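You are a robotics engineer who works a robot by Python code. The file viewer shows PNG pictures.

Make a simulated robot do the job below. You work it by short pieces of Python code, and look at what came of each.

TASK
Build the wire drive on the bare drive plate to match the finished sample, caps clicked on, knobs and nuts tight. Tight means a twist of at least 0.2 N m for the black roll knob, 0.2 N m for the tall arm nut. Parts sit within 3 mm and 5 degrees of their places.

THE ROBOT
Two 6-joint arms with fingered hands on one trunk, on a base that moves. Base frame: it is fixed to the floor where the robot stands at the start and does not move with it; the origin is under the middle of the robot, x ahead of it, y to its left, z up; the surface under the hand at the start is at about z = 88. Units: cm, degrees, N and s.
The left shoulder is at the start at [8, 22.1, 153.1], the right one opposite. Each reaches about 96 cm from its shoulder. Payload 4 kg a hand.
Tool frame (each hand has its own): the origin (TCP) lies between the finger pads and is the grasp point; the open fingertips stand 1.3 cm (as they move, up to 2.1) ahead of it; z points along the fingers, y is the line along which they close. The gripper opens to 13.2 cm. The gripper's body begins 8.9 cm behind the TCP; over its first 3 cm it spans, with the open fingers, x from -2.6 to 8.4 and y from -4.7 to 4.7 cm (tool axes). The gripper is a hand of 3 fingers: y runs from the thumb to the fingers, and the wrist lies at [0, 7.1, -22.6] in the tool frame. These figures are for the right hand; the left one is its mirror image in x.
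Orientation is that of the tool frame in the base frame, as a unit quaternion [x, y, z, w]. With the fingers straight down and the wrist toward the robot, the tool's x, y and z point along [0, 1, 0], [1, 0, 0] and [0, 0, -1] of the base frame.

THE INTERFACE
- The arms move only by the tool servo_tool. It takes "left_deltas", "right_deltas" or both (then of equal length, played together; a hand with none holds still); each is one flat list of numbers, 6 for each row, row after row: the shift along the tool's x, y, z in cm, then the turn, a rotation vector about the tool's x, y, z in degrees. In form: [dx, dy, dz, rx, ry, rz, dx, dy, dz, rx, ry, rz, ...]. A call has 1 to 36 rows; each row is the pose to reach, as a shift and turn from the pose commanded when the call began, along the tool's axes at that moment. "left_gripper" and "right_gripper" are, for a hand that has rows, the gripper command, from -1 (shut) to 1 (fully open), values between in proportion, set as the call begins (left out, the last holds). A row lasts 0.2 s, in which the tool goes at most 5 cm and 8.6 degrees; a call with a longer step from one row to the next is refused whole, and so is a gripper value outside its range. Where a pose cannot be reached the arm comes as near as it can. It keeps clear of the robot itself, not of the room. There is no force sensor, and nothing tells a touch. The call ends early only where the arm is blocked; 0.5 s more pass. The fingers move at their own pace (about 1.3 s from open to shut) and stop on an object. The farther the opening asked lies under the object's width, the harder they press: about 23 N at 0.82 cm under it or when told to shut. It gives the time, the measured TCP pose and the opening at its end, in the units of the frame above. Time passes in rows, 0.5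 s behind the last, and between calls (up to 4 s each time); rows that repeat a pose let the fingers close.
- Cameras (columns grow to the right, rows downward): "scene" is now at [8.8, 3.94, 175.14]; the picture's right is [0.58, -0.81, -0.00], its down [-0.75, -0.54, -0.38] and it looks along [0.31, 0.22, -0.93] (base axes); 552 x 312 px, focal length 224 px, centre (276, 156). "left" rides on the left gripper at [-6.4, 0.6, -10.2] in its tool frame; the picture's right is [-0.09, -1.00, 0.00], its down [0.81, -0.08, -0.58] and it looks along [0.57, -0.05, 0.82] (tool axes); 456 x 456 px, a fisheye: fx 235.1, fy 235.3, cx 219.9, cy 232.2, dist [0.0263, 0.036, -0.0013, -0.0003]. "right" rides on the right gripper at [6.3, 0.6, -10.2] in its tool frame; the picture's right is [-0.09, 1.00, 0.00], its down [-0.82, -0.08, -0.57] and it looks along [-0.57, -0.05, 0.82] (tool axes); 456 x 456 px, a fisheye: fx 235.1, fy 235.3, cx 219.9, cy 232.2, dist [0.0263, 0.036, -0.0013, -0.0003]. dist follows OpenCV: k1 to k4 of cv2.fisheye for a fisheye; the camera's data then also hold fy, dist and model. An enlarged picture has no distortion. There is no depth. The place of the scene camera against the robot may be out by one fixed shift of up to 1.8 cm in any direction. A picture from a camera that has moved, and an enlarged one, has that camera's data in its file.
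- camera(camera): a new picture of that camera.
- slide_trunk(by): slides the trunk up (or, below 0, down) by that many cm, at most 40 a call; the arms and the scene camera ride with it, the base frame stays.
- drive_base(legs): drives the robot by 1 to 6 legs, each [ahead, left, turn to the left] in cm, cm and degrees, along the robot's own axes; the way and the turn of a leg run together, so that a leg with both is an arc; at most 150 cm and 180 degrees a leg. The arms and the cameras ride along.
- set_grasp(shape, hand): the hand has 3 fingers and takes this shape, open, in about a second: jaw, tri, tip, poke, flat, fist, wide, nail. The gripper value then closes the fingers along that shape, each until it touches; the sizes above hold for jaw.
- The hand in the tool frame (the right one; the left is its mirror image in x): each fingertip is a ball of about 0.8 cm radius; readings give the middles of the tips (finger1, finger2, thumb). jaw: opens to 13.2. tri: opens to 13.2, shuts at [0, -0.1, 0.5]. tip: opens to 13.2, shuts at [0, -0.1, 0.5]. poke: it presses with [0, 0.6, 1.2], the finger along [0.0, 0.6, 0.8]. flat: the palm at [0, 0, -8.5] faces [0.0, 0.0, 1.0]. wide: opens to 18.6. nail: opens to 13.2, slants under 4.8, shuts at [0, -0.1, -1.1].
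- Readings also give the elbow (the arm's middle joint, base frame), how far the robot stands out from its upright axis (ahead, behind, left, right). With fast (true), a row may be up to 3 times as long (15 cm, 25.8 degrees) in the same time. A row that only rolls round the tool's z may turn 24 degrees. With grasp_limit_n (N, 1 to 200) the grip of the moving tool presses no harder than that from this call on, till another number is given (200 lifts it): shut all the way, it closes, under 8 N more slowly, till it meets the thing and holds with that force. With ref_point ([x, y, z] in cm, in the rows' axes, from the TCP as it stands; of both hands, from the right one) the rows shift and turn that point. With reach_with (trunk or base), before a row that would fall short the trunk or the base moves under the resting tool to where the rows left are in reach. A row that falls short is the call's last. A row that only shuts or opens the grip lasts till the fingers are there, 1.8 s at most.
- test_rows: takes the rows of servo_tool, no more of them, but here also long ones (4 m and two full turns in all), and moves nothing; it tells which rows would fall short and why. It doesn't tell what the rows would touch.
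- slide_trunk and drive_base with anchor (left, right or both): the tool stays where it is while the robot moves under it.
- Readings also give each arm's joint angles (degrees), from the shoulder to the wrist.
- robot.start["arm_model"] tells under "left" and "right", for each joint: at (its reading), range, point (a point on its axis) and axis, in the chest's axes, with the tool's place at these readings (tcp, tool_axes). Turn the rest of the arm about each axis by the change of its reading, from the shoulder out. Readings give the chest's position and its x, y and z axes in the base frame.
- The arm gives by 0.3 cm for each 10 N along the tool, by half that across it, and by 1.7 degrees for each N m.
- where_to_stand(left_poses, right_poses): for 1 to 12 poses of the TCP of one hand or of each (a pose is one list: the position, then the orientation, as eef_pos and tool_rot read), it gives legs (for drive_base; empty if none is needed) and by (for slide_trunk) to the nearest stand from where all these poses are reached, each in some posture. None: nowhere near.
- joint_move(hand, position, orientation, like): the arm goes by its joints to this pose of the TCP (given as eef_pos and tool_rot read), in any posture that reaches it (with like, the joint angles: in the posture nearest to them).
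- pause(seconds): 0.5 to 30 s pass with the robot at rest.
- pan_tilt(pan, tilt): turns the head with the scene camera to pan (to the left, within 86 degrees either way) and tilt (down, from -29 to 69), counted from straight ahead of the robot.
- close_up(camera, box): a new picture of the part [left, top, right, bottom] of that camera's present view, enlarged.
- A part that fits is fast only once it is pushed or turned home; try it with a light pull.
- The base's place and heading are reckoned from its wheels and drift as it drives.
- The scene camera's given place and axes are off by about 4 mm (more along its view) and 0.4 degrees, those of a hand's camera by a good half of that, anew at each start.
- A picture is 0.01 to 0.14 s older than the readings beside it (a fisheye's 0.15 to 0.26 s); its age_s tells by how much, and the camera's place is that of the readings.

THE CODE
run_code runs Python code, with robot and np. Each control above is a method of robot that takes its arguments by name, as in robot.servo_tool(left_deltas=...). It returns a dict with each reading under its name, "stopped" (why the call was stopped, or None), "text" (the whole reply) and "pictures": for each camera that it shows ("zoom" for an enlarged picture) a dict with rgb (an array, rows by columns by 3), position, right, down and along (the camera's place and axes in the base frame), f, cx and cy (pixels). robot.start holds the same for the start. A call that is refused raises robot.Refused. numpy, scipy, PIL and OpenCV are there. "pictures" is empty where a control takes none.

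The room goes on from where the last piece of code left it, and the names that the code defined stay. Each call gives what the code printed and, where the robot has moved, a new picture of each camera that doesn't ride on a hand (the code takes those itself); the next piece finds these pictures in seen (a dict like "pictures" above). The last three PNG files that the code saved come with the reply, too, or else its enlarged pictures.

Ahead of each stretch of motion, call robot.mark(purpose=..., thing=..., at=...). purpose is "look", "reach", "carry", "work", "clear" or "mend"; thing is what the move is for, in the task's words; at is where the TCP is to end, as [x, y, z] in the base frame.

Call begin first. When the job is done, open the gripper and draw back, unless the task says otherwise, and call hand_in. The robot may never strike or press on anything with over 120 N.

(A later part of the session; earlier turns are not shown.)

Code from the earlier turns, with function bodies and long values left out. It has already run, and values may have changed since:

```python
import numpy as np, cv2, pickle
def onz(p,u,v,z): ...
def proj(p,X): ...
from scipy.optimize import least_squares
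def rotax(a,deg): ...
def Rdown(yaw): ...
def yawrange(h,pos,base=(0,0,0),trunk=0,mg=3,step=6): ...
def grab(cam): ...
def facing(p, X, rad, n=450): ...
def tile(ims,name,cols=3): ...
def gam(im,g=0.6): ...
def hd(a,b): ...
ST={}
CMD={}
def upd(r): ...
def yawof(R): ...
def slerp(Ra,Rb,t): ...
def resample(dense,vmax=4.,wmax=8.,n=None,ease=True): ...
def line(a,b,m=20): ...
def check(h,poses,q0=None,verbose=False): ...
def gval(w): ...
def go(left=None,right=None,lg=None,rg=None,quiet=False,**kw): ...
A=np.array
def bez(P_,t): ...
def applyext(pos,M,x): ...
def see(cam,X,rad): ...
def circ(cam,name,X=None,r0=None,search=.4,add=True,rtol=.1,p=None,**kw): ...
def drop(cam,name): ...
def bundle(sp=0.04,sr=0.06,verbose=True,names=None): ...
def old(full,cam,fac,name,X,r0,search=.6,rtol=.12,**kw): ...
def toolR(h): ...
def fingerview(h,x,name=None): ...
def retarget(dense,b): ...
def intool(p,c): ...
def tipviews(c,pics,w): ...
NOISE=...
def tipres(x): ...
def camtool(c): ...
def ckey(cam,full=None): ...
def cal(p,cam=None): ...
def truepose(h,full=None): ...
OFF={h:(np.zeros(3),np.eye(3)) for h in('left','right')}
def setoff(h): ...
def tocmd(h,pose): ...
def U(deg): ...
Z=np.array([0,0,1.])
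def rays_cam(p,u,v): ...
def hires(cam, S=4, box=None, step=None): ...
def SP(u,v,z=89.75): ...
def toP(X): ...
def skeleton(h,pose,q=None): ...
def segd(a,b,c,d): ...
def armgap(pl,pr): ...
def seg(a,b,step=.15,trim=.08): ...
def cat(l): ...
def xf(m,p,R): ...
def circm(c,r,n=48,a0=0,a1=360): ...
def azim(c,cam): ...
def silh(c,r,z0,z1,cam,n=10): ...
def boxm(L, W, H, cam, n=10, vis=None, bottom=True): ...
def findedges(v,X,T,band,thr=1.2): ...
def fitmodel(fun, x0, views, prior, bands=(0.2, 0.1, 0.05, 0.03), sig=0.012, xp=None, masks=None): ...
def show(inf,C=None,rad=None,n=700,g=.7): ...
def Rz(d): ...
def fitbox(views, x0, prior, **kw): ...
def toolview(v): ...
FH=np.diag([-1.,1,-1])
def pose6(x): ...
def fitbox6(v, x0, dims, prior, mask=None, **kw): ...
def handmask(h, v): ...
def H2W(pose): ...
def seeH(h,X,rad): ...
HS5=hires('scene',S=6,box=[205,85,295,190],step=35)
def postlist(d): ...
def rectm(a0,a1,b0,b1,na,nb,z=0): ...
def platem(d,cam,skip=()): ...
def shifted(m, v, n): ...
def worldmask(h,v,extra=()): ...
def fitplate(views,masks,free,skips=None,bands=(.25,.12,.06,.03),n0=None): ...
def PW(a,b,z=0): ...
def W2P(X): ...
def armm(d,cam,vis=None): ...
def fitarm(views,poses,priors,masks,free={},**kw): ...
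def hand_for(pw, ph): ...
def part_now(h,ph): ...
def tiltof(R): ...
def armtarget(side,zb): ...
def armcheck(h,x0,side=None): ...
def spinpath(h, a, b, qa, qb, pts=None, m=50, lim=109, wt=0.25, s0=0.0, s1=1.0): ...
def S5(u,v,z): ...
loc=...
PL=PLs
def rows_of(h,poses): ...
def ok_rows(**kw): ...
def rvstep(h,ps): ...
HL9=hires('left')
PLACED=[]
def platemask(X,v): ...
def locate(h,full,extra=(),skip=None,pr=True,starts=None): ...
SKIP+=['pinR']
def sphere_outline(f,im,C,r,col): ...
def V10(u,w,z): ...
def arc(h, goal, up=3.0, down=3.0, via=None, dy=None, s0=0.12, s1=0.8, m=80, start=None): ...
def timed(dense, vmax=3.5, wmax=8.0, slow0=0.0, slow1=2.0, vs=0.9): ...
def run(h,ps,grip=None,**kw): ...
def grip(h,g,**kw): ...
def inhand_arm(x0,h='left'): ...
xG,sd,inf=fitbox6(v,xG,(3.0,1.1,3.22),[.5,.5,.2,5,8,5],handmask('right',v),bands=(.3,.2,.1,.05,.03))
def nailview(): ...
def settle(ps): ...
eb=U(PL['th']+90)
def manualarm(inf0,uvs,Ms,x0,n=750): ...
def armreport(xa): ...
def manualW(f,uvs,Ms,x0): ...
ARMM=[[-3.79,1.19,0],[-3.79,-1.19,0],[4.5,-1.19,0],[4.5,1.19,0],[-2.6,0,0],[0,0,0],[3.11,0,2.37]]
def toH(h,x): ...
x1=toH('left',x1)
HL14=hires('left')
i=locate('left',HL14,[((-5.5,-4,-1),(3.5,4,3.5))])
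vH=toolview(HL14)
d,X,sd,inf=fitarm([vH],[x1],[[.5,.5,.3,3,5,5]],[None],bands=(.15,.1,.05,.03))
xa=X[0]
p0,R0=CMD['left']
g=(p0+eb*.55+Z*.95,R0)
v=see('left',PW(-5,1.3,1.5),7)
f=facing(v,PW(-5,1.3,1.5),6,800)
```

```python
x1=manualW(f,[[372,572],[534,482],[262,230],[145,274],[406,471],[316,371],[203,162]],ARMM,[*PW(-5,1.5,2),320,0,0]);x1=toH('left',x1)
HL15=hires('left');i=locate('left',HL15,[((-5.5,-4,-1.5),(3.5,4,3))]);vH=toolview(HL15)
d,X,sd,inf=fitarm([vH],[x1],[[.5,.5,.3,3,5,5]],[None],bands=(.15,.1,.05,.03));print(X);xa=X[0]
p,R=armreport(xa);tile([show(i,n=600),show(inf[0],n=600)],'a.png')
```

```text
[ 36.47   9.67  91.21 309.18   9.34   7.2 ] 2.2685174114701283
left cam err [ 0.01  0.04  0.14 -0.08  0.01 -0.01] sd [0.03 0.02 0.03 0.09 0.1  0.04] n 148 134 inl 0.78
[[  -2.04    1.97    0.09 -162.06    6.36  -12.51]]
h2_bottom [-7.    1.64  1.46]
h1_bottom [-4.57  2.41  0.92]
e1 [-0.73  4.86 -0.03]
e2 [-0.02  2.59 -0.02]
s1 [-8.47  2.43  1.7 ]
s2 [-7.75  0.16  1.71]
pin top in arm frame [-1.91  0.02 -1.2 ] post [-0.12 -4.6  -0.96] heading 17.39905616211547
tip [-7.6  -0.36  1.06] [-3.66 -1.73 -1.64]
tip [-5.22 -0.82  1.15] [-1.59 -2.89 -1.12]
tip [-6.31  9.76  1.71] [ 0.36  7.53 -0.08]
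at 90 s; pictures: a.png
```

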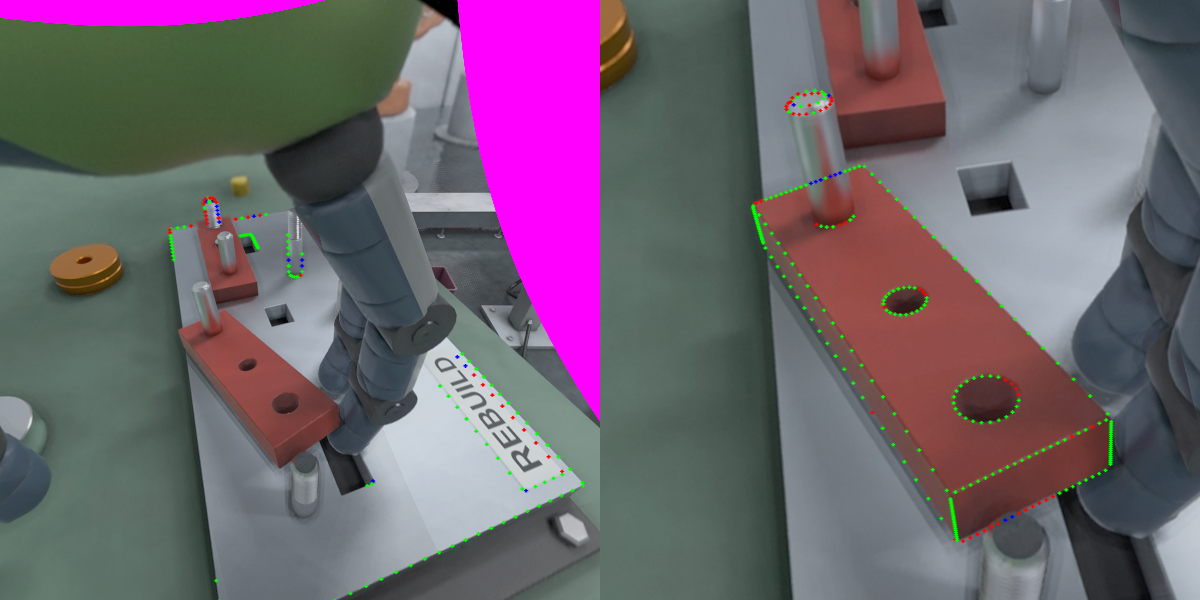

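```python
p0,R0=CMD['left'];OFF['left']=(A([0,-.02,.23]),np.eye(3))
Rg=Rz(PL['th'])@rotax([0,1,0],5)@Rz(-PL['th'])@Rdown(PL['th']-90+2)
gt=(PW(-6.3,1.72,1.88)-Rg@A([0,-.05,.45]),Rg);g=tocmd('left',gt);print(W2P(gt[0]),W2P(gt[0]+Rg@A([1.2,2,.5])),W2P(gt[0]+Rg@A([-1.2,2,.5])))
u1=(p0+Z*.35-eb*.1,R0);u2=(p0+Z*.75-eb*.4,R0)
ps=[u1,u2]+resample(line(u2,(g[0]+Z*.5,g[1])),vmax=1.,ease=False)
r=run('left',ps)
r=robot.set_grasp(shape='jaw',hand='left');upd(r);print(ST['left_fingertips'])
```

```text
[-6.26  1.67  2.33] [-5.04 -0.29  1.72] [-7.43 -0.37  1.93]
left t 91.6 pos [35.06 11.17 92.31] yaw 203.6 err [ 0.03 -0.1   0.11] rot err [ 0.2  -0.08 -0.16] w 8.86 q [-36, -18, 0, 112, -37, -78, -119] chest z 153.08
   rows 5 tips [[-1.13, 5.34, 0.65], [1.17, 5.18, 0.49], [0.01, -5.28, 0.36]]
[[-1.18, 7.28, 0.62], [1.17, 7.29, 0.53], [-0.01, -7.48, 0.28]]
at 92 s; pictures: scene
```

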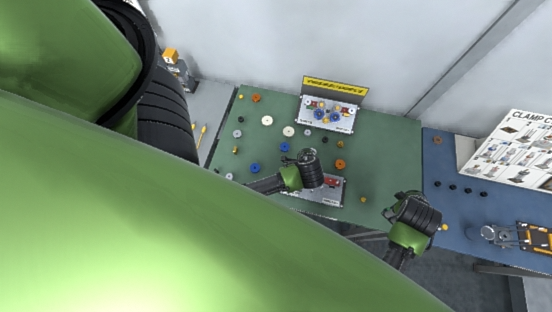

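```python
xw=np.r_[p,0,0,0];s=least_squares(lambda y:(pose6([0,0,0,*y])[1]-R).ravel(),[310,0,0]);xw[3:]=s.x
HL16=hires('left');i=locate('left',HL16,[((-6.5,-3.5,-3),(2.5,2,2))]);setoff('left');vH=toolview(HL16)
d,X,sd,inf=fitarm([vH],[toH('left',xw)],[[.5,.5,.3,3,5,5]],[None],bands=(.3,.15,.1,.05,.03));print(X);xa=X[0]
p,R=armreport(xa);tile([show(i,n=700),show(inf[0],n=700)],'a.png')
```

```text
left cam err [-0.06  0.1   0.04 -0.11 -0.12 -0.03] sd [0.02 0.01 0.02 0.06 0.07 0.02] n 321 298 inl 0.77
left true-cmd [ 0.09 -0.05  0.18] [-0.06 -0.02 -0.29]
[[  -1.93   -0.67   -0.77 -164.33    3.11   -6.47]]
h2_bottom [-6.99  1.65  1.4 ]
h1_bottom [-4.56  2.42  0.87]
e1 [-0.72  4.88 -0.05]
e2 [-0.    2.61 -0.06]
s1 [-8.46  2.43  1.65]
s2 [-7.74  0.16  1.64]
pin top in arm frame [-1.94  0.01 -1.15] post [-0.16 -4.61 -0.88] heading 17.55213920248235
tip [-7.21 -5.57  2.24] [-5.11 -6.81 -0.63]
tip [-4.86 -5.51  2.13] [-2.88 -7.46 -0.28]
tip [-6.46  9.22  2.52] [-0.1   7.06  0.64]
at 92 s; pictures: a.png
```

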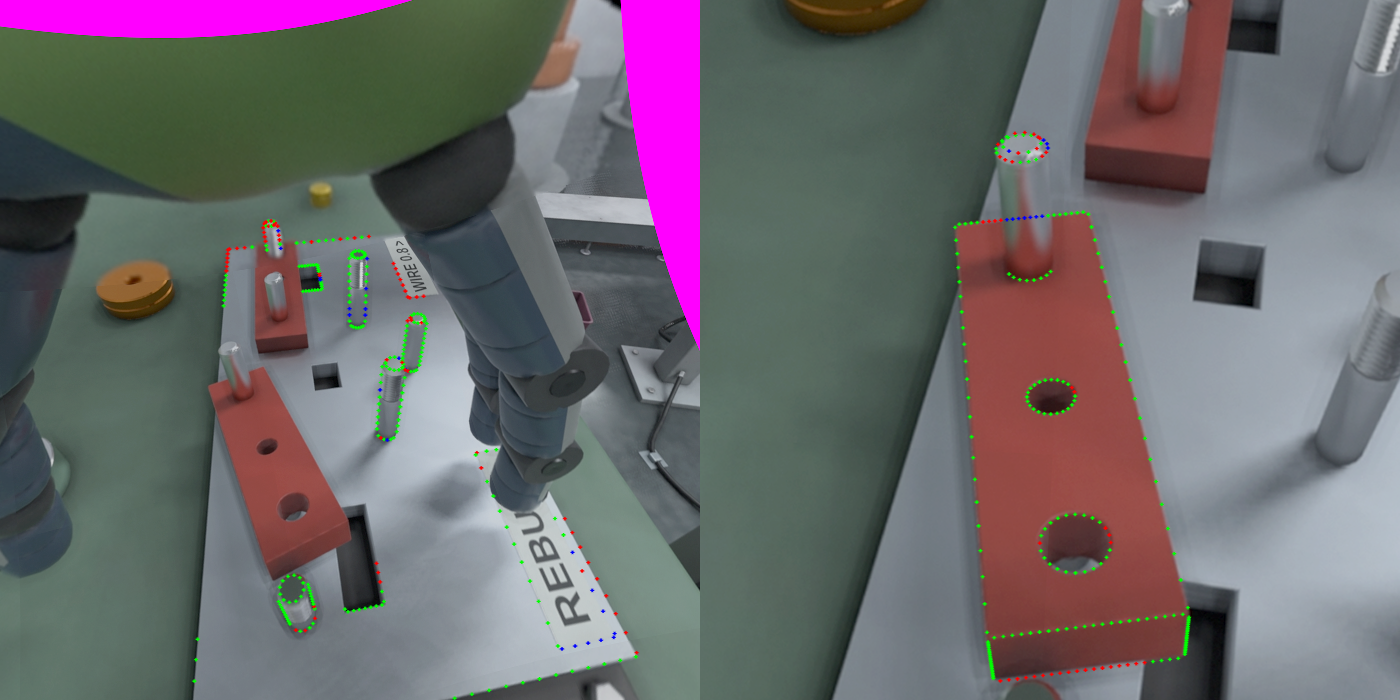

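```python
Rg=Rz(PL['th'])@rotax([0,1,0],5)@Rz(-PL['th'])@Rdown(PL['th']-90+.5)
gt=(PW(-6.25,1.72,1.8)-Rg@A([0,-.05,.45]),Rg);g=tocmd('left',gt);p0,R0=CMD['left']
r=run('left',[(p0+(g[0]-p0)*t,slerp(R0,g[1],t)) for t in(.1,.2,.4,.6,.8,1)],gval(3.9))
r=go(left=[g,g,g],lg=-1,grasp_limit_n=15);print(ST['left_fingertips'])
```

```text
left t 94.3 pos [34.91 11.12 91.66] yaw 202.6 err [-0.05 -0.13 -0.01] rot err [ 0.15 -0.03  0.07] w 3.93 q [-36, -18, 0, 111, -37, -76, -119] chest z 153.08
   rows 6 tips [[-1.18, 2.67, 0.58], [1.26, 2.63, 0.46], [0.0, -2.71, 0.34]]
left t 95.9 pos [34.91 11.13 91.64] yaw 202.6 err [-0.05 -0.12 -0.03] rot err [ 0.15 -0.03  0.07] w 2.36 q [-36, -18, 0, 111, -37, -76, -119] chest z 153.08
[[-1.2, 1.69, 0.53], [1.15, 1.43, 0.48], [0.01, -2.01, 0.26]]
at 96 s; pictures: scene
```

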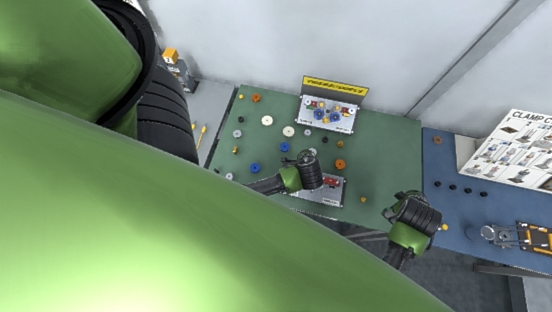

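```python
xa,ia=inhand_arm([-1.9,-.05,0,181,0,-6]);setoff('left')
f=facing(ia['v'],A([-1,0,-.3]),5,750);im=gam(f).copy()
for t in ST['left_fingertips']: sphere_outline(f,im,FH@A(t),.8,(255,255,0))
tile([im,show(ia,n=750)],'a.png')
```

```text
in hand [ -2.07  -0.37  -0.07 185.58  -0.81  -7.53]
left true-cmd [ 0.1  -0.17  0.07] [ 0.1  -0.01  0.08]
at 96 s; pictures: a.png
```

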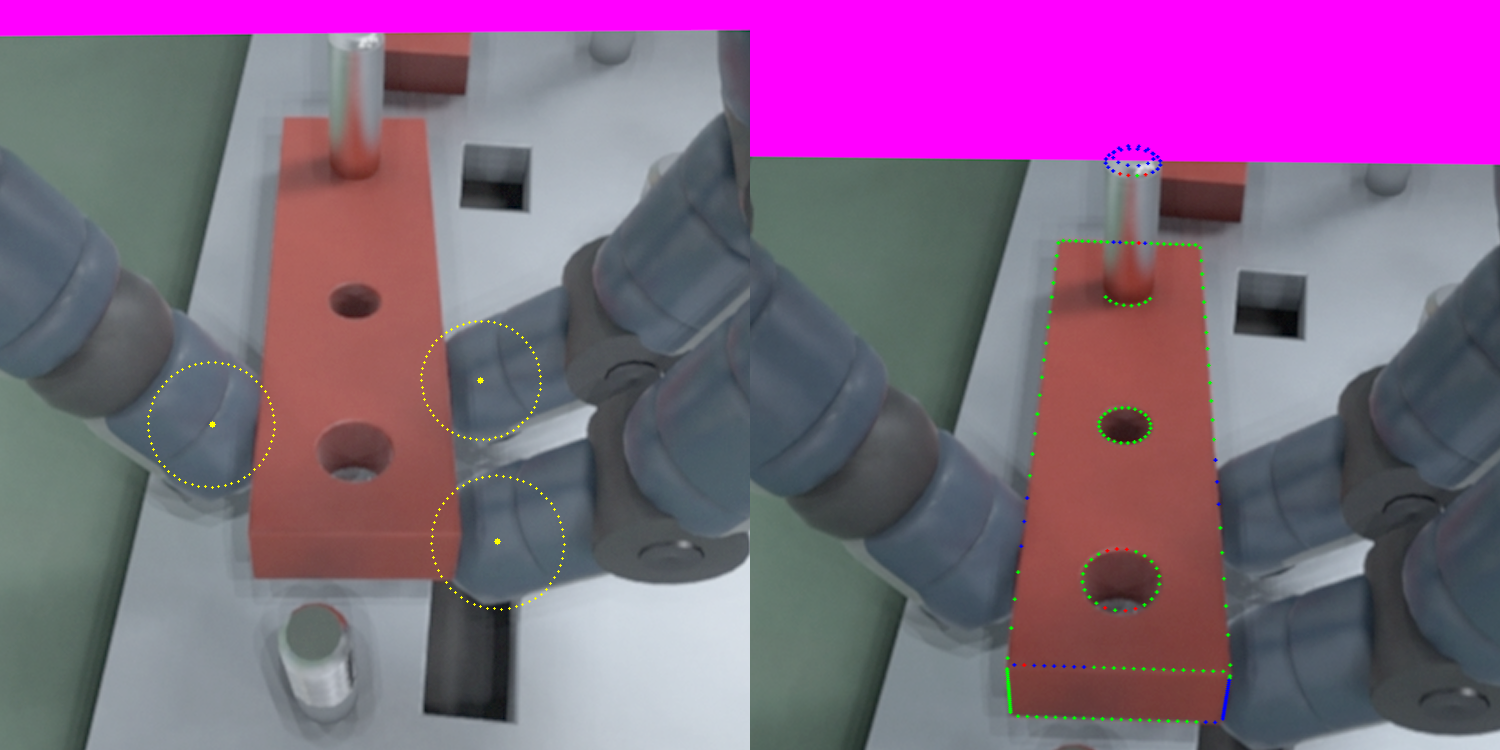

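```python
phA=pose6(xa);OFF['left']=(A([.03,-.03,.2]),np.eye(3))
w1=armtarget(-1,3.2);w1=(w1[0]+U(PL['th'])*1.8,w1[1])
g1=tocmd('left',hand_for(w1,phA));g2=tocmd('left',hand_for(armtarget(-1,3.1),phA))
dd=[(bez([CMD['left'][0],g1[0],g1[0],g2[0]],t),slerp(CMD['left'][1],g2[1],min(1,t*1.6))) for t in np.linspace(0,1,60)]
robot.mark(purpose='carry',thing='second red arm',at=list(np.round(g2[0]-Z*3,1)))
r=run('left',settle(timed(dd,vmax=.8,wmax=3,slow1=.4,vs=.4)))
```

```text
left t 98.1 pos [34.29 13.26 93.42] yaw 196.2 err [ 0.1  -0.09  0.12] rot err [-0.12 -0.17  0.05] w 2.36 q [-23, -28, 0, 120, -22, -58, -133] chest z 153.08
   rows 10 tips [[-1.2, 1.69, 0.53], [1.15, 1.43, 0.48], [0.01, -2.01, 0.26]]
at 98 s; pictures: scene
```

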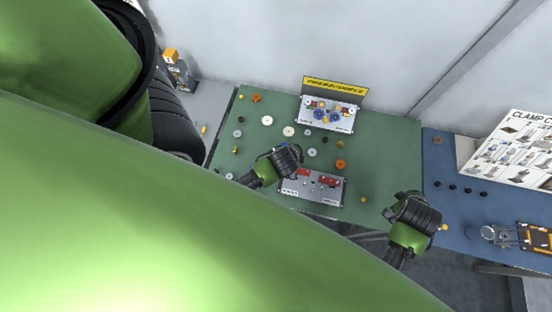

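```python
ARMBOX=[((-6.8,-2.2,-1.9),(2.0,1.4,.6)),((-5.8,-1.2,-1),(-4.6,.2,2.2))]
HL17,xa,phA,i,ia=armcheck('left',xa)
def resid_by_region(i):
    Y=W2P(i['X']);ok=i['w']>.3
    for n,m in dict(far=Y[:,1]>4.75,near=Y[:,1]<-7.15,left=Y[:,0]<-11.45,right=Y[:,0]>11.45,posts=Y[:,2]>.05).items():
        if (m&ok).sum(): print(n,(m&ok).sum(),np.round(i['e'][m&ok][::max(1,(m&ok).sum()//10)],3))
resid_by_region(i)
tile([show(i,n=750),show(ia,n=750)],'a.png',2)
```

```text
left cam err [-0.01 -0.01  0.05 -0.1  -0.04  0.03] sd [0.02 0.01 0.02 0.04 0.06 0.03] n 275 265 inl 0.82
left true-cmd [ 0.12 -0.12  0.18] [-0.21 -0.27 -0.01]
in hand [ -2.06  -0.32  -0.04 185.25  -1.05  -6.99]
h1 [-6.29  1.85  4.12] h2 [-8.89  1.86  4.08] tilt [-0.67 -0.64]
far 39 [-0.01 -0.    0.    0.01  0.01  0.01  0.01  0.    0.    0.   -0.02 -0.   -0.  ]
near 24 [-0.04 -0.04 -0.03 -0.03 -0.03 -0.02 -0.01 -0.01 -0.01 -0.01 -0.02 -0.01]
left 28 [-0.04  0.    0.01  0.    0.   -0.   -0.    0.   -0.   -0.   -0.   -0.    0.   -0.  ]
right 21 [-0.    0.01  0.   -0.    0.02 -0.01 -0.01 -0.   -0.01 -0.02 -0.02]
posts 76 [ 0.01  0.01 -0.02  0.   -0.   -0.03 -0.01 -0.   -0.01 -0.02  0.  ]
at 98 s; pictures: a.png
```

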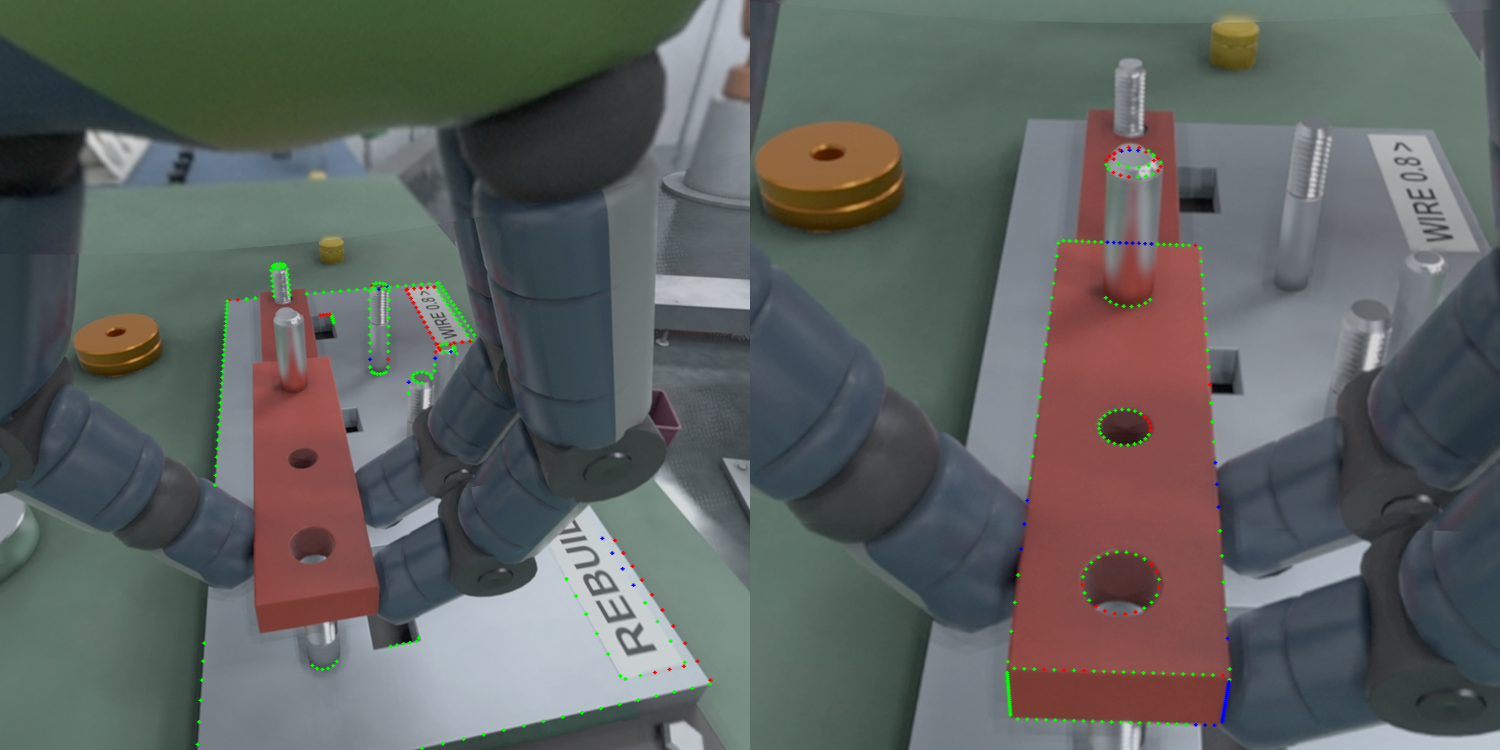

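```python
t0=tocmd('left',hand_for(armtarget(-1,2.97),phA))
r=run('left',[t0,t0,t0])
HL18,xa,phA,i,ia=armcheck('left',xa)
```

```text
left t 98.9 pos [34.19 13.32 93.32] yaw 196.6 err [ 0.06 -0.13  0.13] rot err [ 0.11 -0.16  0.17] w 2.28 q [-23, -27, 0, 120, -23, -60, -132] chest z 153.08
   rows 3 tips [[-1.2, 1.69, 0.53], [1.15, 1.43, 0.48], [0.01, -2.01, 0.26]]
left cam err [-0.02 -0.02 -0.1  -0.02 -0.07 -0.07] sd [0.02 0.01 0.02 0.04 0.06 0.03] n 272 265 inl 0.77
left true-cmd [ 0.09 -0.11  0.22] [ 0.03 -0.28  0.14]
in hand [ -2.08  -0.34  -0.06 184.86  -1.21  -6.51]
h1 [-6.41  1.86  3.99] h2 [-9.01  1.87  3.98] tilt [-0.17 -0.3 ]
at 99 s; pictures: scene, 577_zoom.png, 578_zoom.png, 579_zoom.png
```

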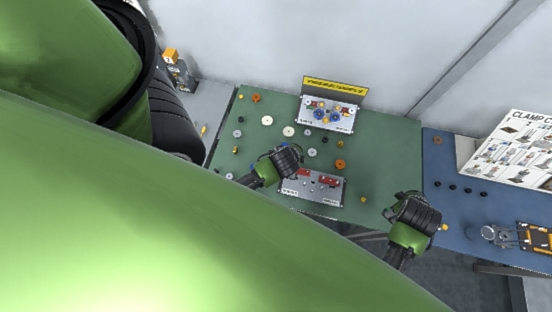

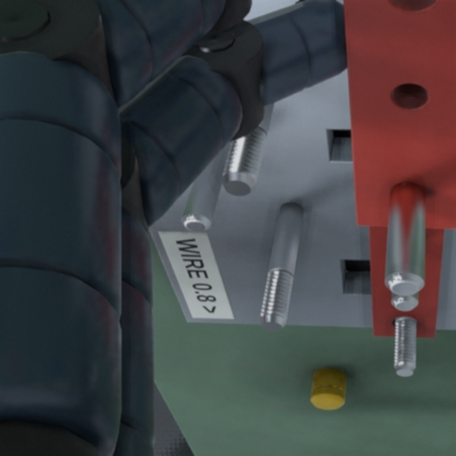

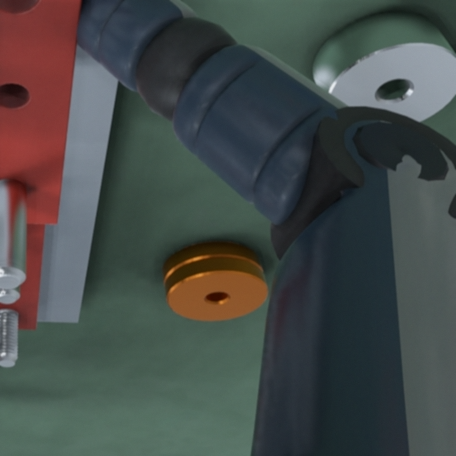

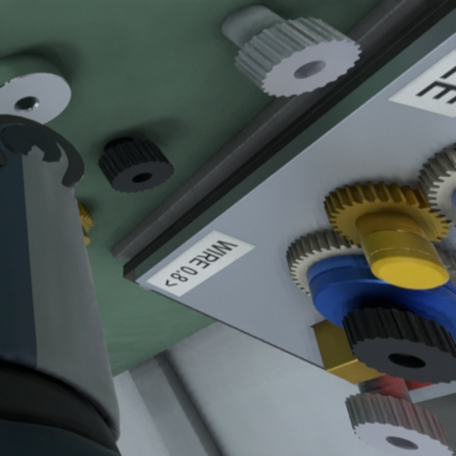

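```python
def down(h,dz,v=.25,lat=None,**kw):
    p0,R0=CMD[h];g=(p0-Z*dz+(0 if lat is None else lat),R0);n=max(1,int(np.ceil(abs(dz)/v)))
    return run(h,[(p0+(g[0]-p0)*k/n,R0) for k in range(1,n+1)]+[g],**kw)
r=down('left',.7)
HL19,xa,phA,i,ia=armcheck('left',xa);tile([show(ia,n=500)],'a.png')
```

```text
left t 99.9 pos [34.2  13.3  92.73] yaw 196.6 err [ 0.07 -0.15  0.24] rot err [ 0.11 -0.16  0.17] w 2.28 q [-23, -27, 0, 119, -23, -59, -132] chest z 153.08
   rows 4 tips [[-1.2, 1.69, 0.53], [1.15, 1.43, 0.48], [0.01, -2.01, 0.26]]
left cam err [-0.02  0.16 -0.02  0.   -0.09 -0.05] sd [0.02 0.01 0.02 0.04 0.06 0.03] n 287 277 inl 0.78
left true-cmd [ 0.11 -0.1   0.3 ] [-0.02 -0.32  0.14]
in hand [ -2.08  -0.35  -0.05 184.83  -1.46  -6.33]
h1 [-6.4   1.88  3.38] h2 [-9.    1.89  3.36] tilt [-0.31 -0.63]
at 100 s; pictures: scene, a.png
```

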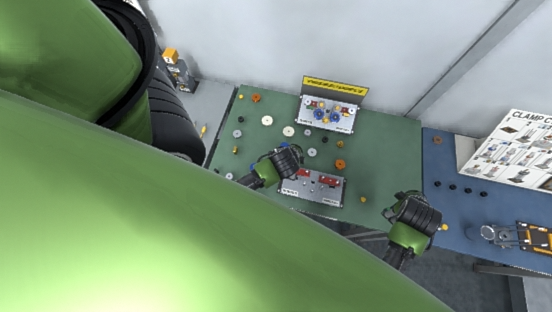

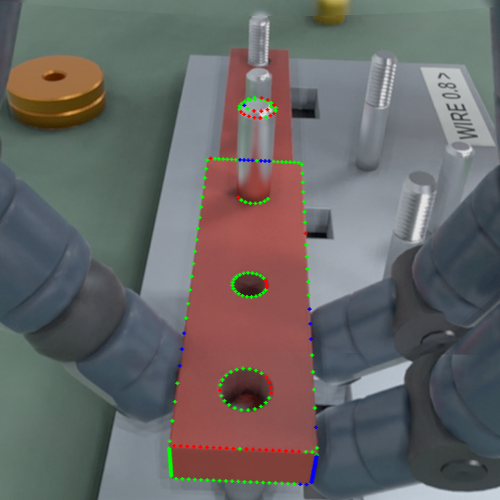

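```python
r=down('left',1.55,v=.4,lat=-0.03*eb)
r=go(left=[CMD['left']]*3,lg=gval(3.5));print(ST['left_fingertips'])
```

```text
left t 101.1 pos [34.18 13.31 91.23] yaw 196.6 err [ 0.07 -0.13  0.29] rot err [ 0.11 -0.16  0.17] w 2.28 q [-23, -27, 0, 116, -24, -57, -130] chest z 153.08
   rows 5 tips [[-1.2, 1.69, 0.53], [1.15, 1.43, 0.48], [0.01, -2.01, 0.26]]
left t 102.7 pos [34.02 13.15 91.13] yaw 196.7 err [-0.09 -0.29  0.19] rot err [ 0.04 -0.25  0.27] w 3.58 q [-24, -27, 0, 116, -24, -57, -130] chest z 153.08
[[-1.23, 2.65, 0.51], [1.26, 2.53, 0.5], [0.06, -2.61, 0.46]]
at 103 s; pictures: scene
```

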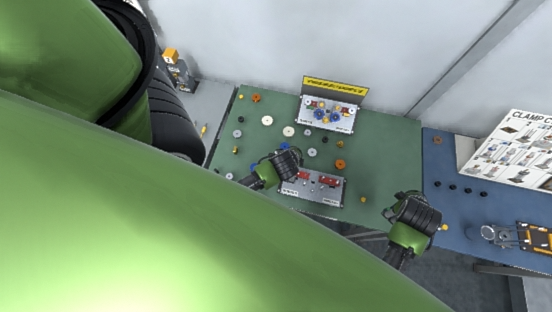

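```python
HL20=hires('left');i=locate('left',HL20,[((-6.8,-2.2,-2.8),(2.0,1.4,0))]);setoff('left');v=cal(HL20)
d,X,sd,inf=fitarm([v],[[*PW(-6.4,1.85,1.05),PL['th'],0,0]],[[.3,.3,.4,3,3,3]],[worldmask('left',v)],bands=(.3,.15,.08,.04,.03));print(W2P(X[0][:3]),X[0][3]-PL['th'],X[0][4:])
tile([show(inf[0],n=700)],'a.png')
grab('right');v=seeH('right',(0,0,-1),3);xG,sd,inf=fitbox6(v,xG,(3.0,1.1,3.22),[.5,.5,.2,5,8,5],handmask('right',v),bands=(.3,.2,.1,.05,.03));print(xG,ST['right_fingertips'])
tile([show(inf[0],n=400)],'b.png')
```

```text
left cam err [-0.04  0.13  0.11 -0.03 -0.08  0.06] sd [0.01 0.01 0.02 0.04 0.05 0.02] n 350 331 inl 0.78
left true-cmd [ 0.02 -0.08  0.28] [ 0.06 -0.27  0.14]
[-6.39  1.79  0.9 ] -1.7217284894248337 [-0.3  0.1]
[ 0.08 -0.   -0.07  0.23 -3.01  1.37] [[1.2, 1.14, 0.48], [-1.16, 1.1, 0.51], [-0.04, -1.07, 0.29]]
at 103 s; pictures: a.png, b.png
```

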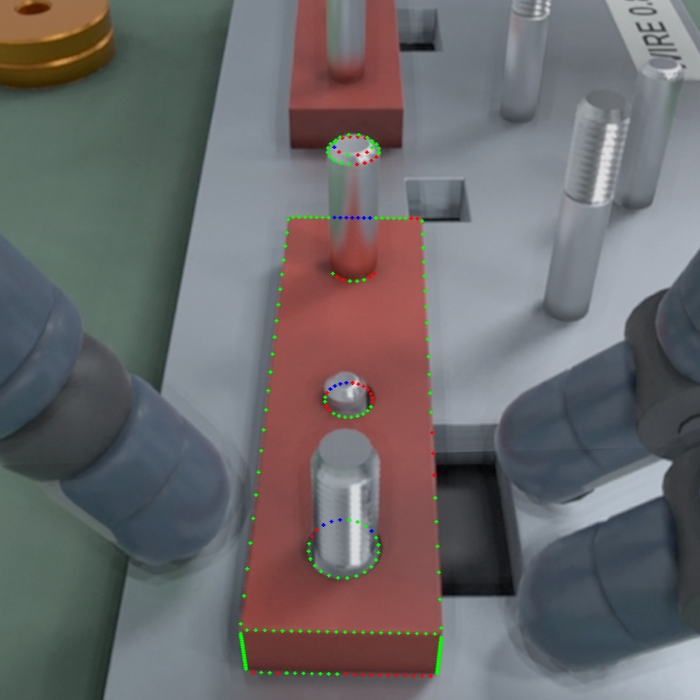

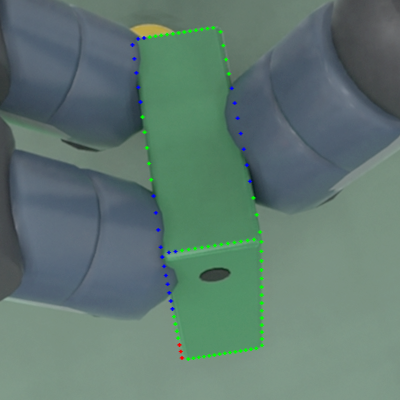

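```python
PLACED.append(((-10.3,.55,-.05),(-1.8,3.1,1.05)));SKIP+=['pinL']
v9=cal(HL9);hs5=cal(HS5)
fb=facing(hs5,loc['brass']-Z*1.3,2.5);cb=[onz(fb,*uv,91.15) for uv in[(241,68),(320,106),(219,274),(134,232)]];print(cb,hd(cb[3],cb[0]),hd(cb[2],cb[1]))
fk_=facing(hs5,loc['black']-Z*1.3,2.5);ck=[onz(fk_,*uv,91.15) for uv in[(155,124),(243,100),(277,205),(189,231)]];print(ck,hd(ck[3],ck[0]),hd(ck[2],ck[1]))
ims=[];BX={}
for n,c,dims in(('brass',cb,(2.4,1.1,3.2)),('black',ck,(1.4,1.1,3.2))):
    x0=[*np.mean(c,0)[:2],87.95,(hd(c[3],c[0])+hd(c[2],c[1]))/2,*dims]
    x,sd,inf=fitbox([hs5],x0,[.5,.5,0,10,.1,.1,.1],bands=(.15,.1,.05));print(n,x);ims.append(show(inf[0],n=400))
    x0=x.copy();x0[2]=87.8
    x2,sd,inf=fitbox([v9],x0,[.5,.5,.05,5,.1,.1,.1],bands=(.4,.2,.1,.05,.03));print(n,x2);ims.append(show(inf[0],n=400));BX[n]=x2
tile(ims,'a.png',4)
```

```text
[array([29.29, 39.2 , 91.15]), array([29.81, 38.35, 91.15]), array([27.81, 37.14, 91.15]), array([27.26, 38.05, 91.15])] 29.541196668804712 31.306400028342097
[array([16.52, 39.27, 91.15]), array([17.54, 39.31, 91.15]), array([17.58, 37.99, 91.15]), array([16.57, 37.93, 91.15])] 91.80271870611928 91.85385875938537
brass [28.52 38.17 87.95 31.86  2.41  1.06  3.15]
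brass [28.44 37.84 87.8  33.14  2.33  1.02  3.25]
black [17.05 38.63 87.95 92.26  1.36  1.07  3.2 ]
black [16.97 38.04 87.8  93.1   1.32  1.05  3.27]
at 103 s; pictures: a.png
```

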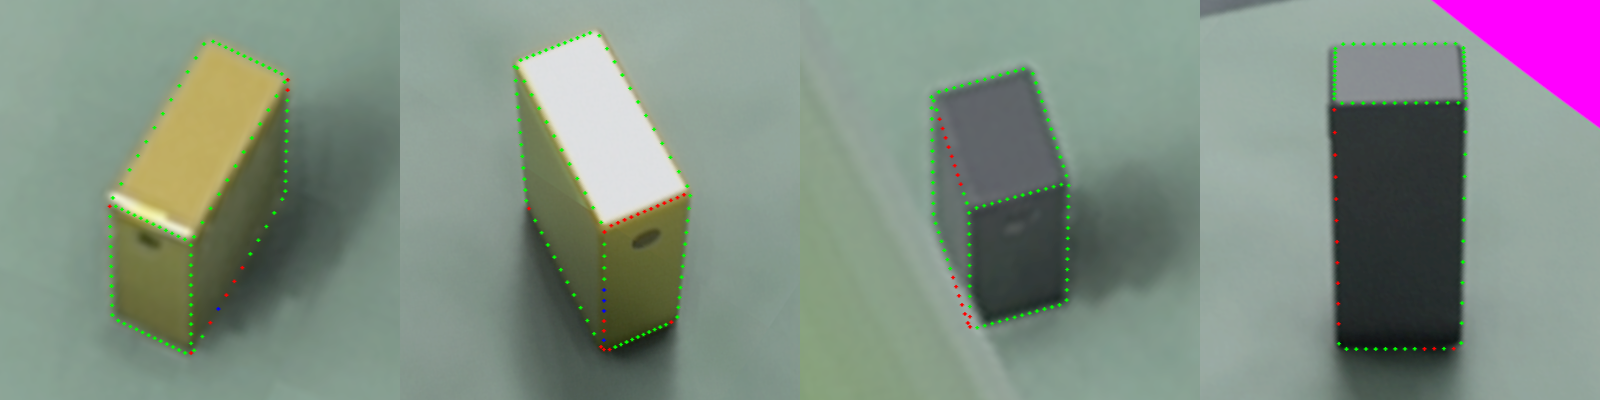

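```python
lib22=r'''
def slottarget(s,zb,da=0,db=0,flip=False):
    a=dict(L=PL['La'],C=0,R=PL['Ra'])[s];return (PW(a+da,db,3.2+zb),Rz(PL['th']+(180 if flip else 0)))
def pad(ps,n0=0,n=None,start=None):
    ps=[start]*n0+list(ps)
    return ps+[ps[-1]]*((n or 0)-len(ps))
def both(pl,pr,lg=None,rg=None,**kw):
    n=max(len(pl),len(pr));pl=pad(pl,n=n);pr=pad(pr,n=n)
    gap=min(armgap(a,b)[0] for a,b in zip(pl[::2],pr[::2]))
    print('rows',n,'gap',gap,'margins',round(check('left',pl)[0]),round(check('right',pr)[0]))
    if not ok_rows(left=pl[:36],right=pr[:36]): raise RuntimeError('not in reach')
    r=go(left=pl,right=pr,lg=lg,rg=rg,**kw)
    if r['stopped']: raise RuntimeError('stopped')
    return r
def settle(ps):
    a,b=ps[-2],ps[-1];return ps[:-1]+[(a[0]+(b[0]-a[0])*.8,slerp(a[1],b[1],.8)),b,b]
'''
open('lib22.py','w').write(lib22);exec(lib22)
OFF['right']=(A([-.12,-.05,.25]),np.eye(3))
phG=pose6(xG)
for flip in(False,True): print(flip,yawof(hand_for(slottarget('L',1.7,0,-.15,flip),phG)[1]))
for tr in(0,5.4):
    for z in(91.4,93,95): print(tr,z,yawrange('left',(17,38.2,z),trunk=tr,mg=1,step=2))
gr=tocmd('right',hand_for(slottarget('L',1.7,0,-.15,True),phG))
gl=(A([28.45,38.0,94.6]),Rdown(302.5))
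pl=settle(timed(arc('left',gl,up=5,down=1.,via=[A([31,26,97])]),slow1=0,vs=1.2))
pr=settle(timed(arc('right',gr,up=0,down=3.6),slow1=.5,vs=.8));print(len(pl),len(pr))
pr=pad(pr,5,start=CMD['right']);n=max(len(pl),len(pr))
print([armgap(a,b)[0] for a,b in zip(pad(pl,n=n),pad(pr,n=n))],check('left',pl)[0],check('right',pr)[0]);print([np.round(W2P(p),1).tolist() for p,R in pr])
```

```text
False 21.559308518539392
True 201.55930851853935
0 91.4 [(244, 350), (492, 596)]
0 93 [(246, 344), (496, 596)]
0 95 [(246, 340), (500, 596)]
5.4 91.4 [(244, 366), (474, 596)]
5.4 93 [(244, 360), (480, 596)]
5.4 95 [(244, 354), (486, 596)]
18 16
[np.float64(23.5), np.float64(23.2), np.float64(24.3), np.float64(26.0), np.float64(26.9), np.float64(26.7), np.float64(25.9), np.float64(24.6), np.float64(22.6), np.float64(20.4), np.float64(18.5), np.float64(16.7), np.float64(15.2), np.float64(13.8), np.float64(11.8), np.float64(9.5), np.float64(8.0), np.float64(8.3), np.float64(8.5), np.float64(8.5), np.float64(8.5)] 11.920054434241337 8.920611531709426
[[26.5, -6.0, 8.4], [26.5, -6.0, 8.4], [26.5, -6.0, 8.4], [26.5, -6.0, 8.4], [26.5, -6.0, 8.4], [25.3, -5.8, 8.4], [23.4, -5.5, 8.4], [20.7, -5.0, 8.4], [17.4, -4.4, 8.4], [14.0, -3.8, 8.4], [10.7, -3.2, 8.4], [7.3, -2.6, 8.4], [3.9, -2.0, 8.3], [0.5, -1.4, 8.3], [-2.9, -0.8, 8.3], [-5.8, -0.3, 8.2], [-7.5, -0.0, 7.0], [-7.5, -0.0, 5.6], [-7.5, -0.0, 4.9], [-7.5, -0.0, 4.7], [-7.5, -0.0, 4.7]]
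at 103 s; pictures: none, as the robot has not moved
```

```python
robot.mark(purpose='carry',thing='green guide (the left hand clears toward the brass guide)',at=list(np.round(gr[0]-Z*2.3,1)))
r=both(pl,pr)
```

```text
rows 21 gap 8.0 margins 12 9
left t 107.9 pos [28.37 37.87 94.62] yaw 302.3 err [-0.08 -0.13  0.02] rot err [-0.03  0.11 -0.2 ] w 3.48 q [22, -18, 0, 116, -40, -103, -87] chest z 153.12
right t 107.9 pos [32.86 11.72 94.27] yaw 201.6 err [-0.13 -0.08 -0.04] rot err [ 0.15 -0.19  0.01] w 0.74 q [-58, -2, 0, 102, -22, -69, -140] chest z 153.12
at 108 s; pictures: scene
```

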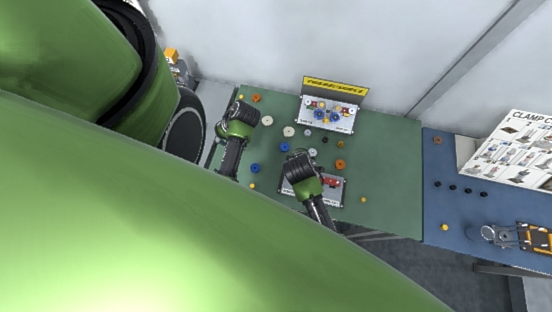

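```python
lib23=r'''
def blockcheck(h,x0,dims,slot,flip,wide=False):
    H=hires(h);vH=toolview(H)
    x,sd,inf=fitbox6(vH,x0,dims,[.5,.5,.15,5,8,5],handmask(h,vH),bands=(.3,.2,.1,.05,.03) if wide else(.12,.06,.03));ph=pose6(x)
    C=np.array([[a*dims[0]/2,b*dims[1]/2,c] for a in(-1,1) for b in(-1,1) for c in(0,-dims[2])])@ph[1].T+ph[0]
    i=locate(h,H,[(C.min(0)-.08,C.max(0)+.08)]);setoff(h)
    p,R=part_now(h,ph);t=slottarget(slot,0,flip=flip)
    print('in hand',x,'\nbottom',np.round(W2P(p-R[:,2]*dims[2])-W2P(t[0])*[1,1,0],3),'top',np.round(W2P(p)-W2P(t[0])*[1,1,0],3),'yaw err %.2f'%((hd(p,p+R[:,0])-hd(p,p+t[1][:,0])+180)%360-180))
    return H,x,ph,i,inf[0]
'''
open('lib23.py','w').write(lib23);exec(lib23)
GD=(3.0,1.1,3.22)
HR21,xG,phG,i,ia=blockcheck('right',xG,GD,'L',True,True)
tile([show(i,n=750),show(ia,n=750,rad=3)],'a.png',2)
```

```text
right cam err [ 0.02 -0.03 -0.07 -0.22  0.09  0.01] sd [0.02 0.02 0.01 0.08 0.07 0.04] n 200 194 inl 0.93
right true-cmd [-0.18 -0.   -0.02] [-0.19 -0.21 -0.19]
in hand [-0.03 -0.01  0.06  0.06 -3.46  0.36] 
bottom [-0.   -0.14  1.53] top [ 0.04 -0.18  4.75] yaw err -0.38
at 108 s; pictures: a.png
```

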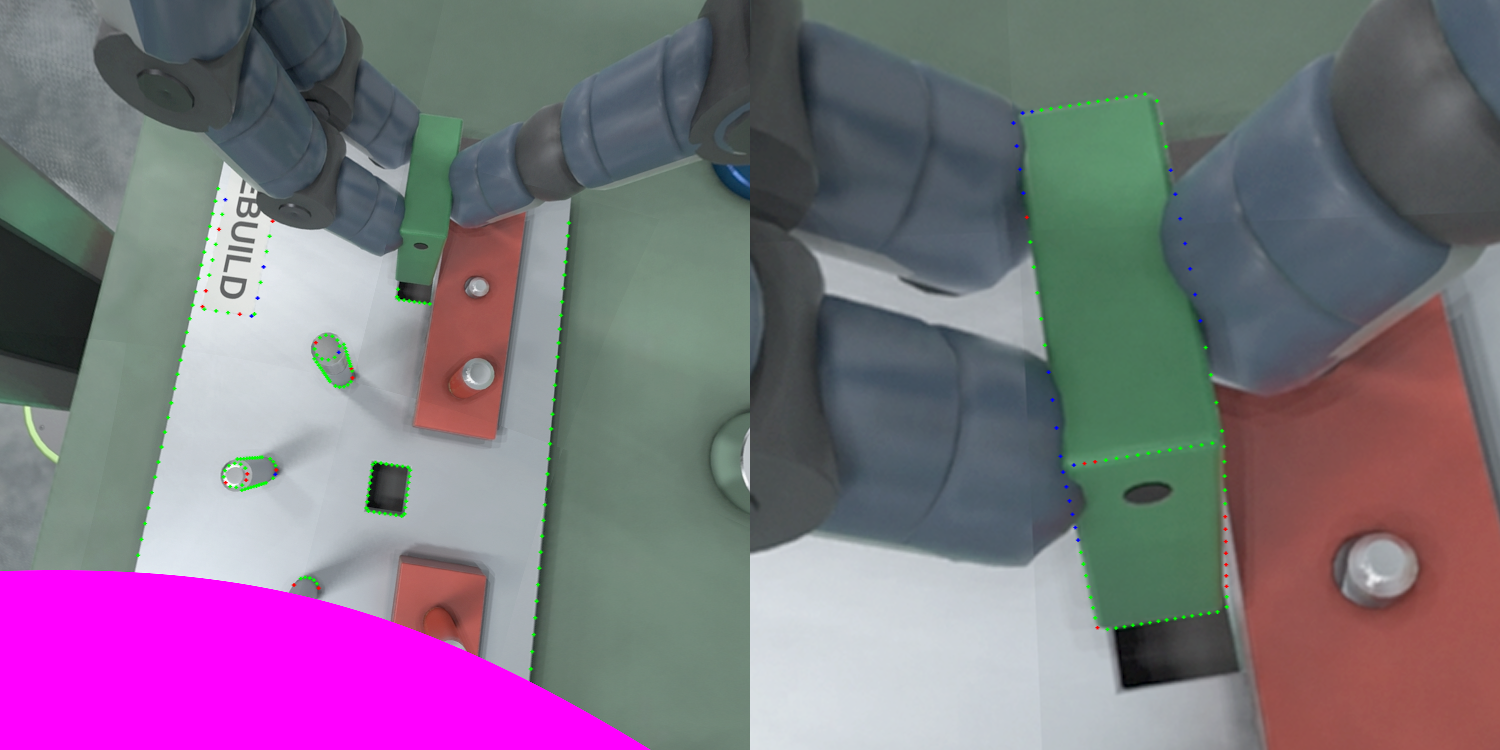

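```python
lib23=open('lib23.py').read().replace("H=hires(h);vH=toolview(H)","H=hires(h);vH=seeH(h,(0,0,-1.3),2.7)").replace("[.5,.5,.15,5,8,5]","[.5,.5,.06,5,8,5]")
open('lib23.py','w').write(lib23);exec(lib23)
vH=seeH('right',(0,0,-1.3),2.7);x,sd,inf=fitbox6(vH,xG,GD,[.5,.5,.3,5,8,5],handmask('right',vH),bands=(.12,.06,.03));print(x,sd)
xG=(x+xG)/2;phG=pose6(xG)
t0=tocmd('right',hand_for(slottarget('L',1.3,0,-.05,True),phG));t1=tocmd('right',hand_for(slottarget('L',.22,0,-.02,True),phG))
r=run('right',settle([t0]+resample(line(t0,t1),vmax=.4,ease=False)))
HR22,xG,phG,i,ia=blockcheck('right',xG,GD,'L',True)
def slotzoom(h,s,end,rad=1.3,n=700):
    X=PW(dict(L=PL['La'],C=0,R=PL['Ra'])[s]+end*PL[s+'ha'],0,.2);return facing(see(h,X,rad*1.1),X,rad,n)
tile([show(ia,n=700,rad=3),gam(slotzoom('right','L',1))],'a.png',2)
```

```text
[-0.03 -0.    0.07  0.08 -3.44  0.35] [0.02 0.01 0.03 0.47 0.31 0.23]
right t 109.4 pos [32.92 11.81 93.08] yaw 202.0 err [-0.21 -0.09  0.1 ] rot err [ 0.31 -0.33  0.07] w 0.74 q [-58, -2, 0, 99, -22, -67, -140] chest z 153.12
   rows 6 tips [[1.2, 1.14, 0.48], [-1.16, 1.1, 0.51], [-0.04, -1.07, 0.29]]
right cam err [ 0.06  0.07  0.02 -0.22  0.1  -0.07] sd [0.02 0.02 0.01 0.08 0.07 0.05] n 189 189 inl 0.89
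right true-cmd [-0.16  0.03  0.11] [-0.01 -0.26 -0.07]
in hand [-0.03 -0.01  0.07  0.18 -2.88  0.42] 
bottom [-0.03 -0.01  0.33] top [-0.02  0.01  3.55] yaw err 0.23
at 109 s; pictures: scene, a.png
```

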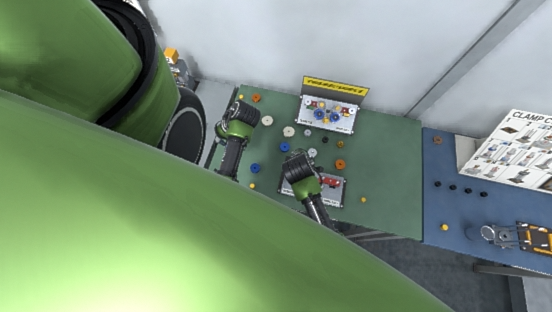

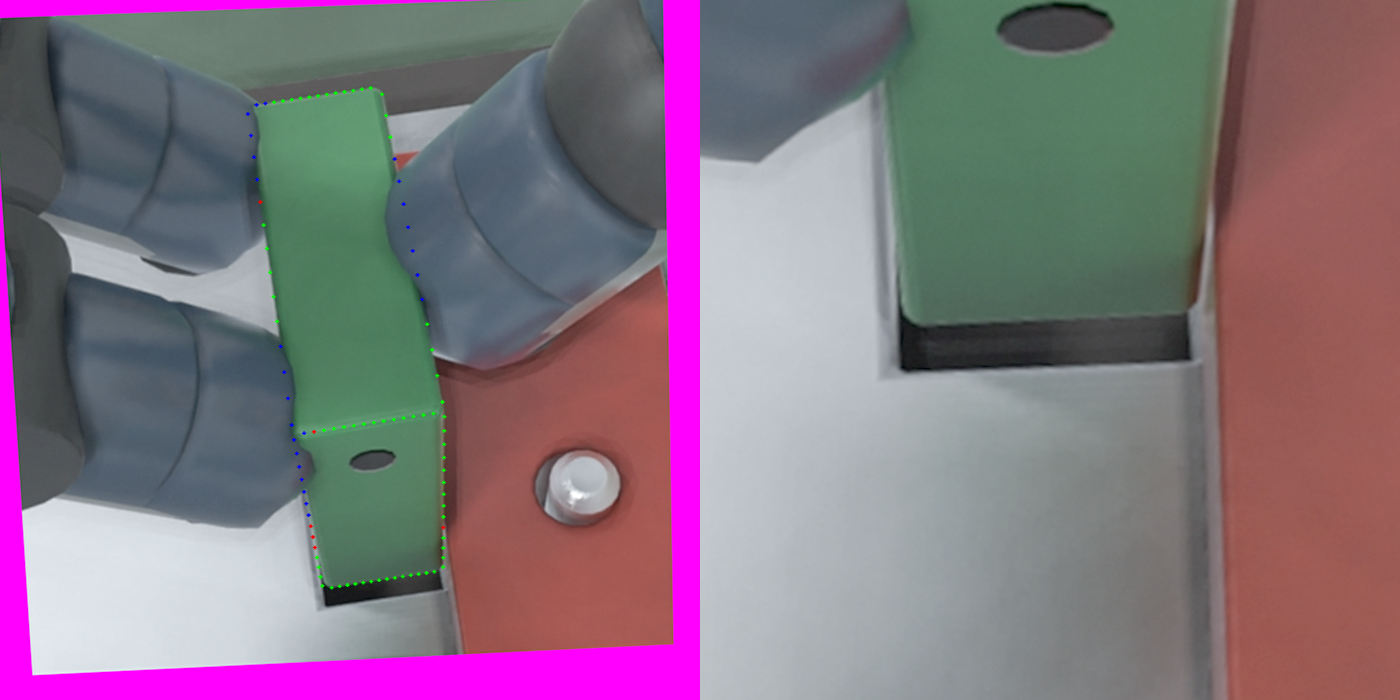

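```python
ea=U(PL['th'])
r=down('right',.75,v=.2,lat=.025*ea)
HR23,xG,phG,i,ia=blockcheck('right',xG,GD,'L',True)
tile([show(ia,n=600,rad=3),gam(slotzoom('right','L',1,n=600))],'a.png',2)
```

```text
right t 110.5 pos [32.94 11.9  92.39] yaw 202.0 err [-0.2   0.03  0.16] rot err [ 0.31 -0.33  0.07] w 0.74 q [-58, -2, 0, 98, -22, -66, -140] chest z 153.12
   rows 5 tips [[1.2, 1.14, 0.48], [-1.16, 1.1, 0.51], [-0.04, -1.07, 0.29]]
right cam err [ 0.05 -0.11  0.21 -0.18  0.08 -0.01] sd [0.02 0.02 0.01 0.08 0.07 0.05] n 183 183 inl 0.88
right true-cmd [-0.18 -0.03  0.24] [ 0.06 -0.24 -0.05]
in hand [-0.06  0.01  0.19  0.43 -2.32 -1.39] 
bottom [-0.03 -0.09 -0.17] top [ 0.08 -0.04  3.05] yaw err 0.43
at 110 s; pictures: scene, a.png
```

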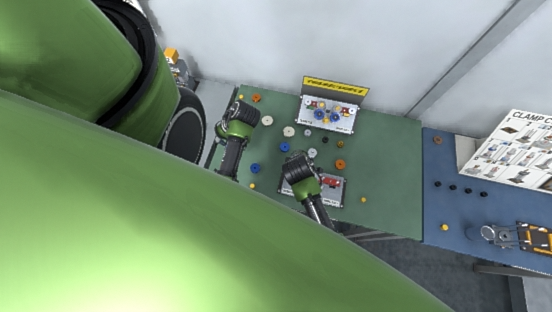

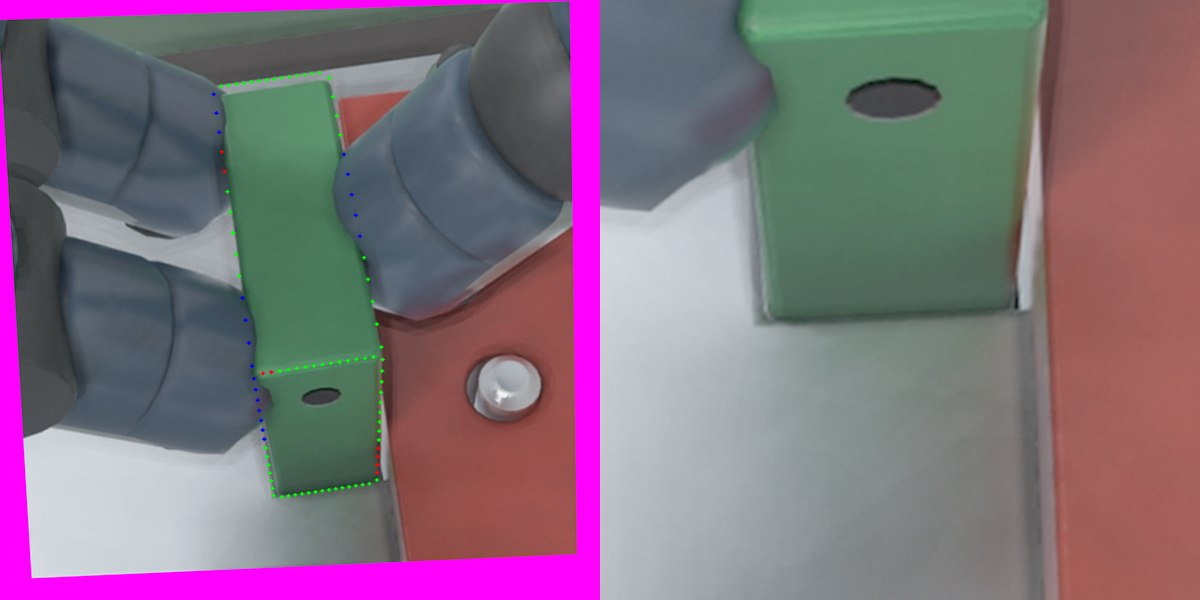

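```python
fa=facing(toolview(HR22),A([0,0,-1.2]),2.5,700);fb=facing(toolview(HR23),A([0,0,-1.2]),2.5,700)
ga=cv2.cvtColor(gam(fa),cv2.COLOR_RGB2GRAY);gb=cv2.cvtColor(gam(fb),cv2.COLOR_RGB2GRAY)
tile([gam(fa),gam(fb),np.stack([ga,gb,gb],-1)],'a.png',3)
print(W2P(truepose('right',HR22)[0]),W2P(truepose('right',HR23)[0]))
```

```text
[-7.65  0.    3.49] [-7.58 -0.04  2.86]
at 110 s; pictures: none, as the robot has not moved
```

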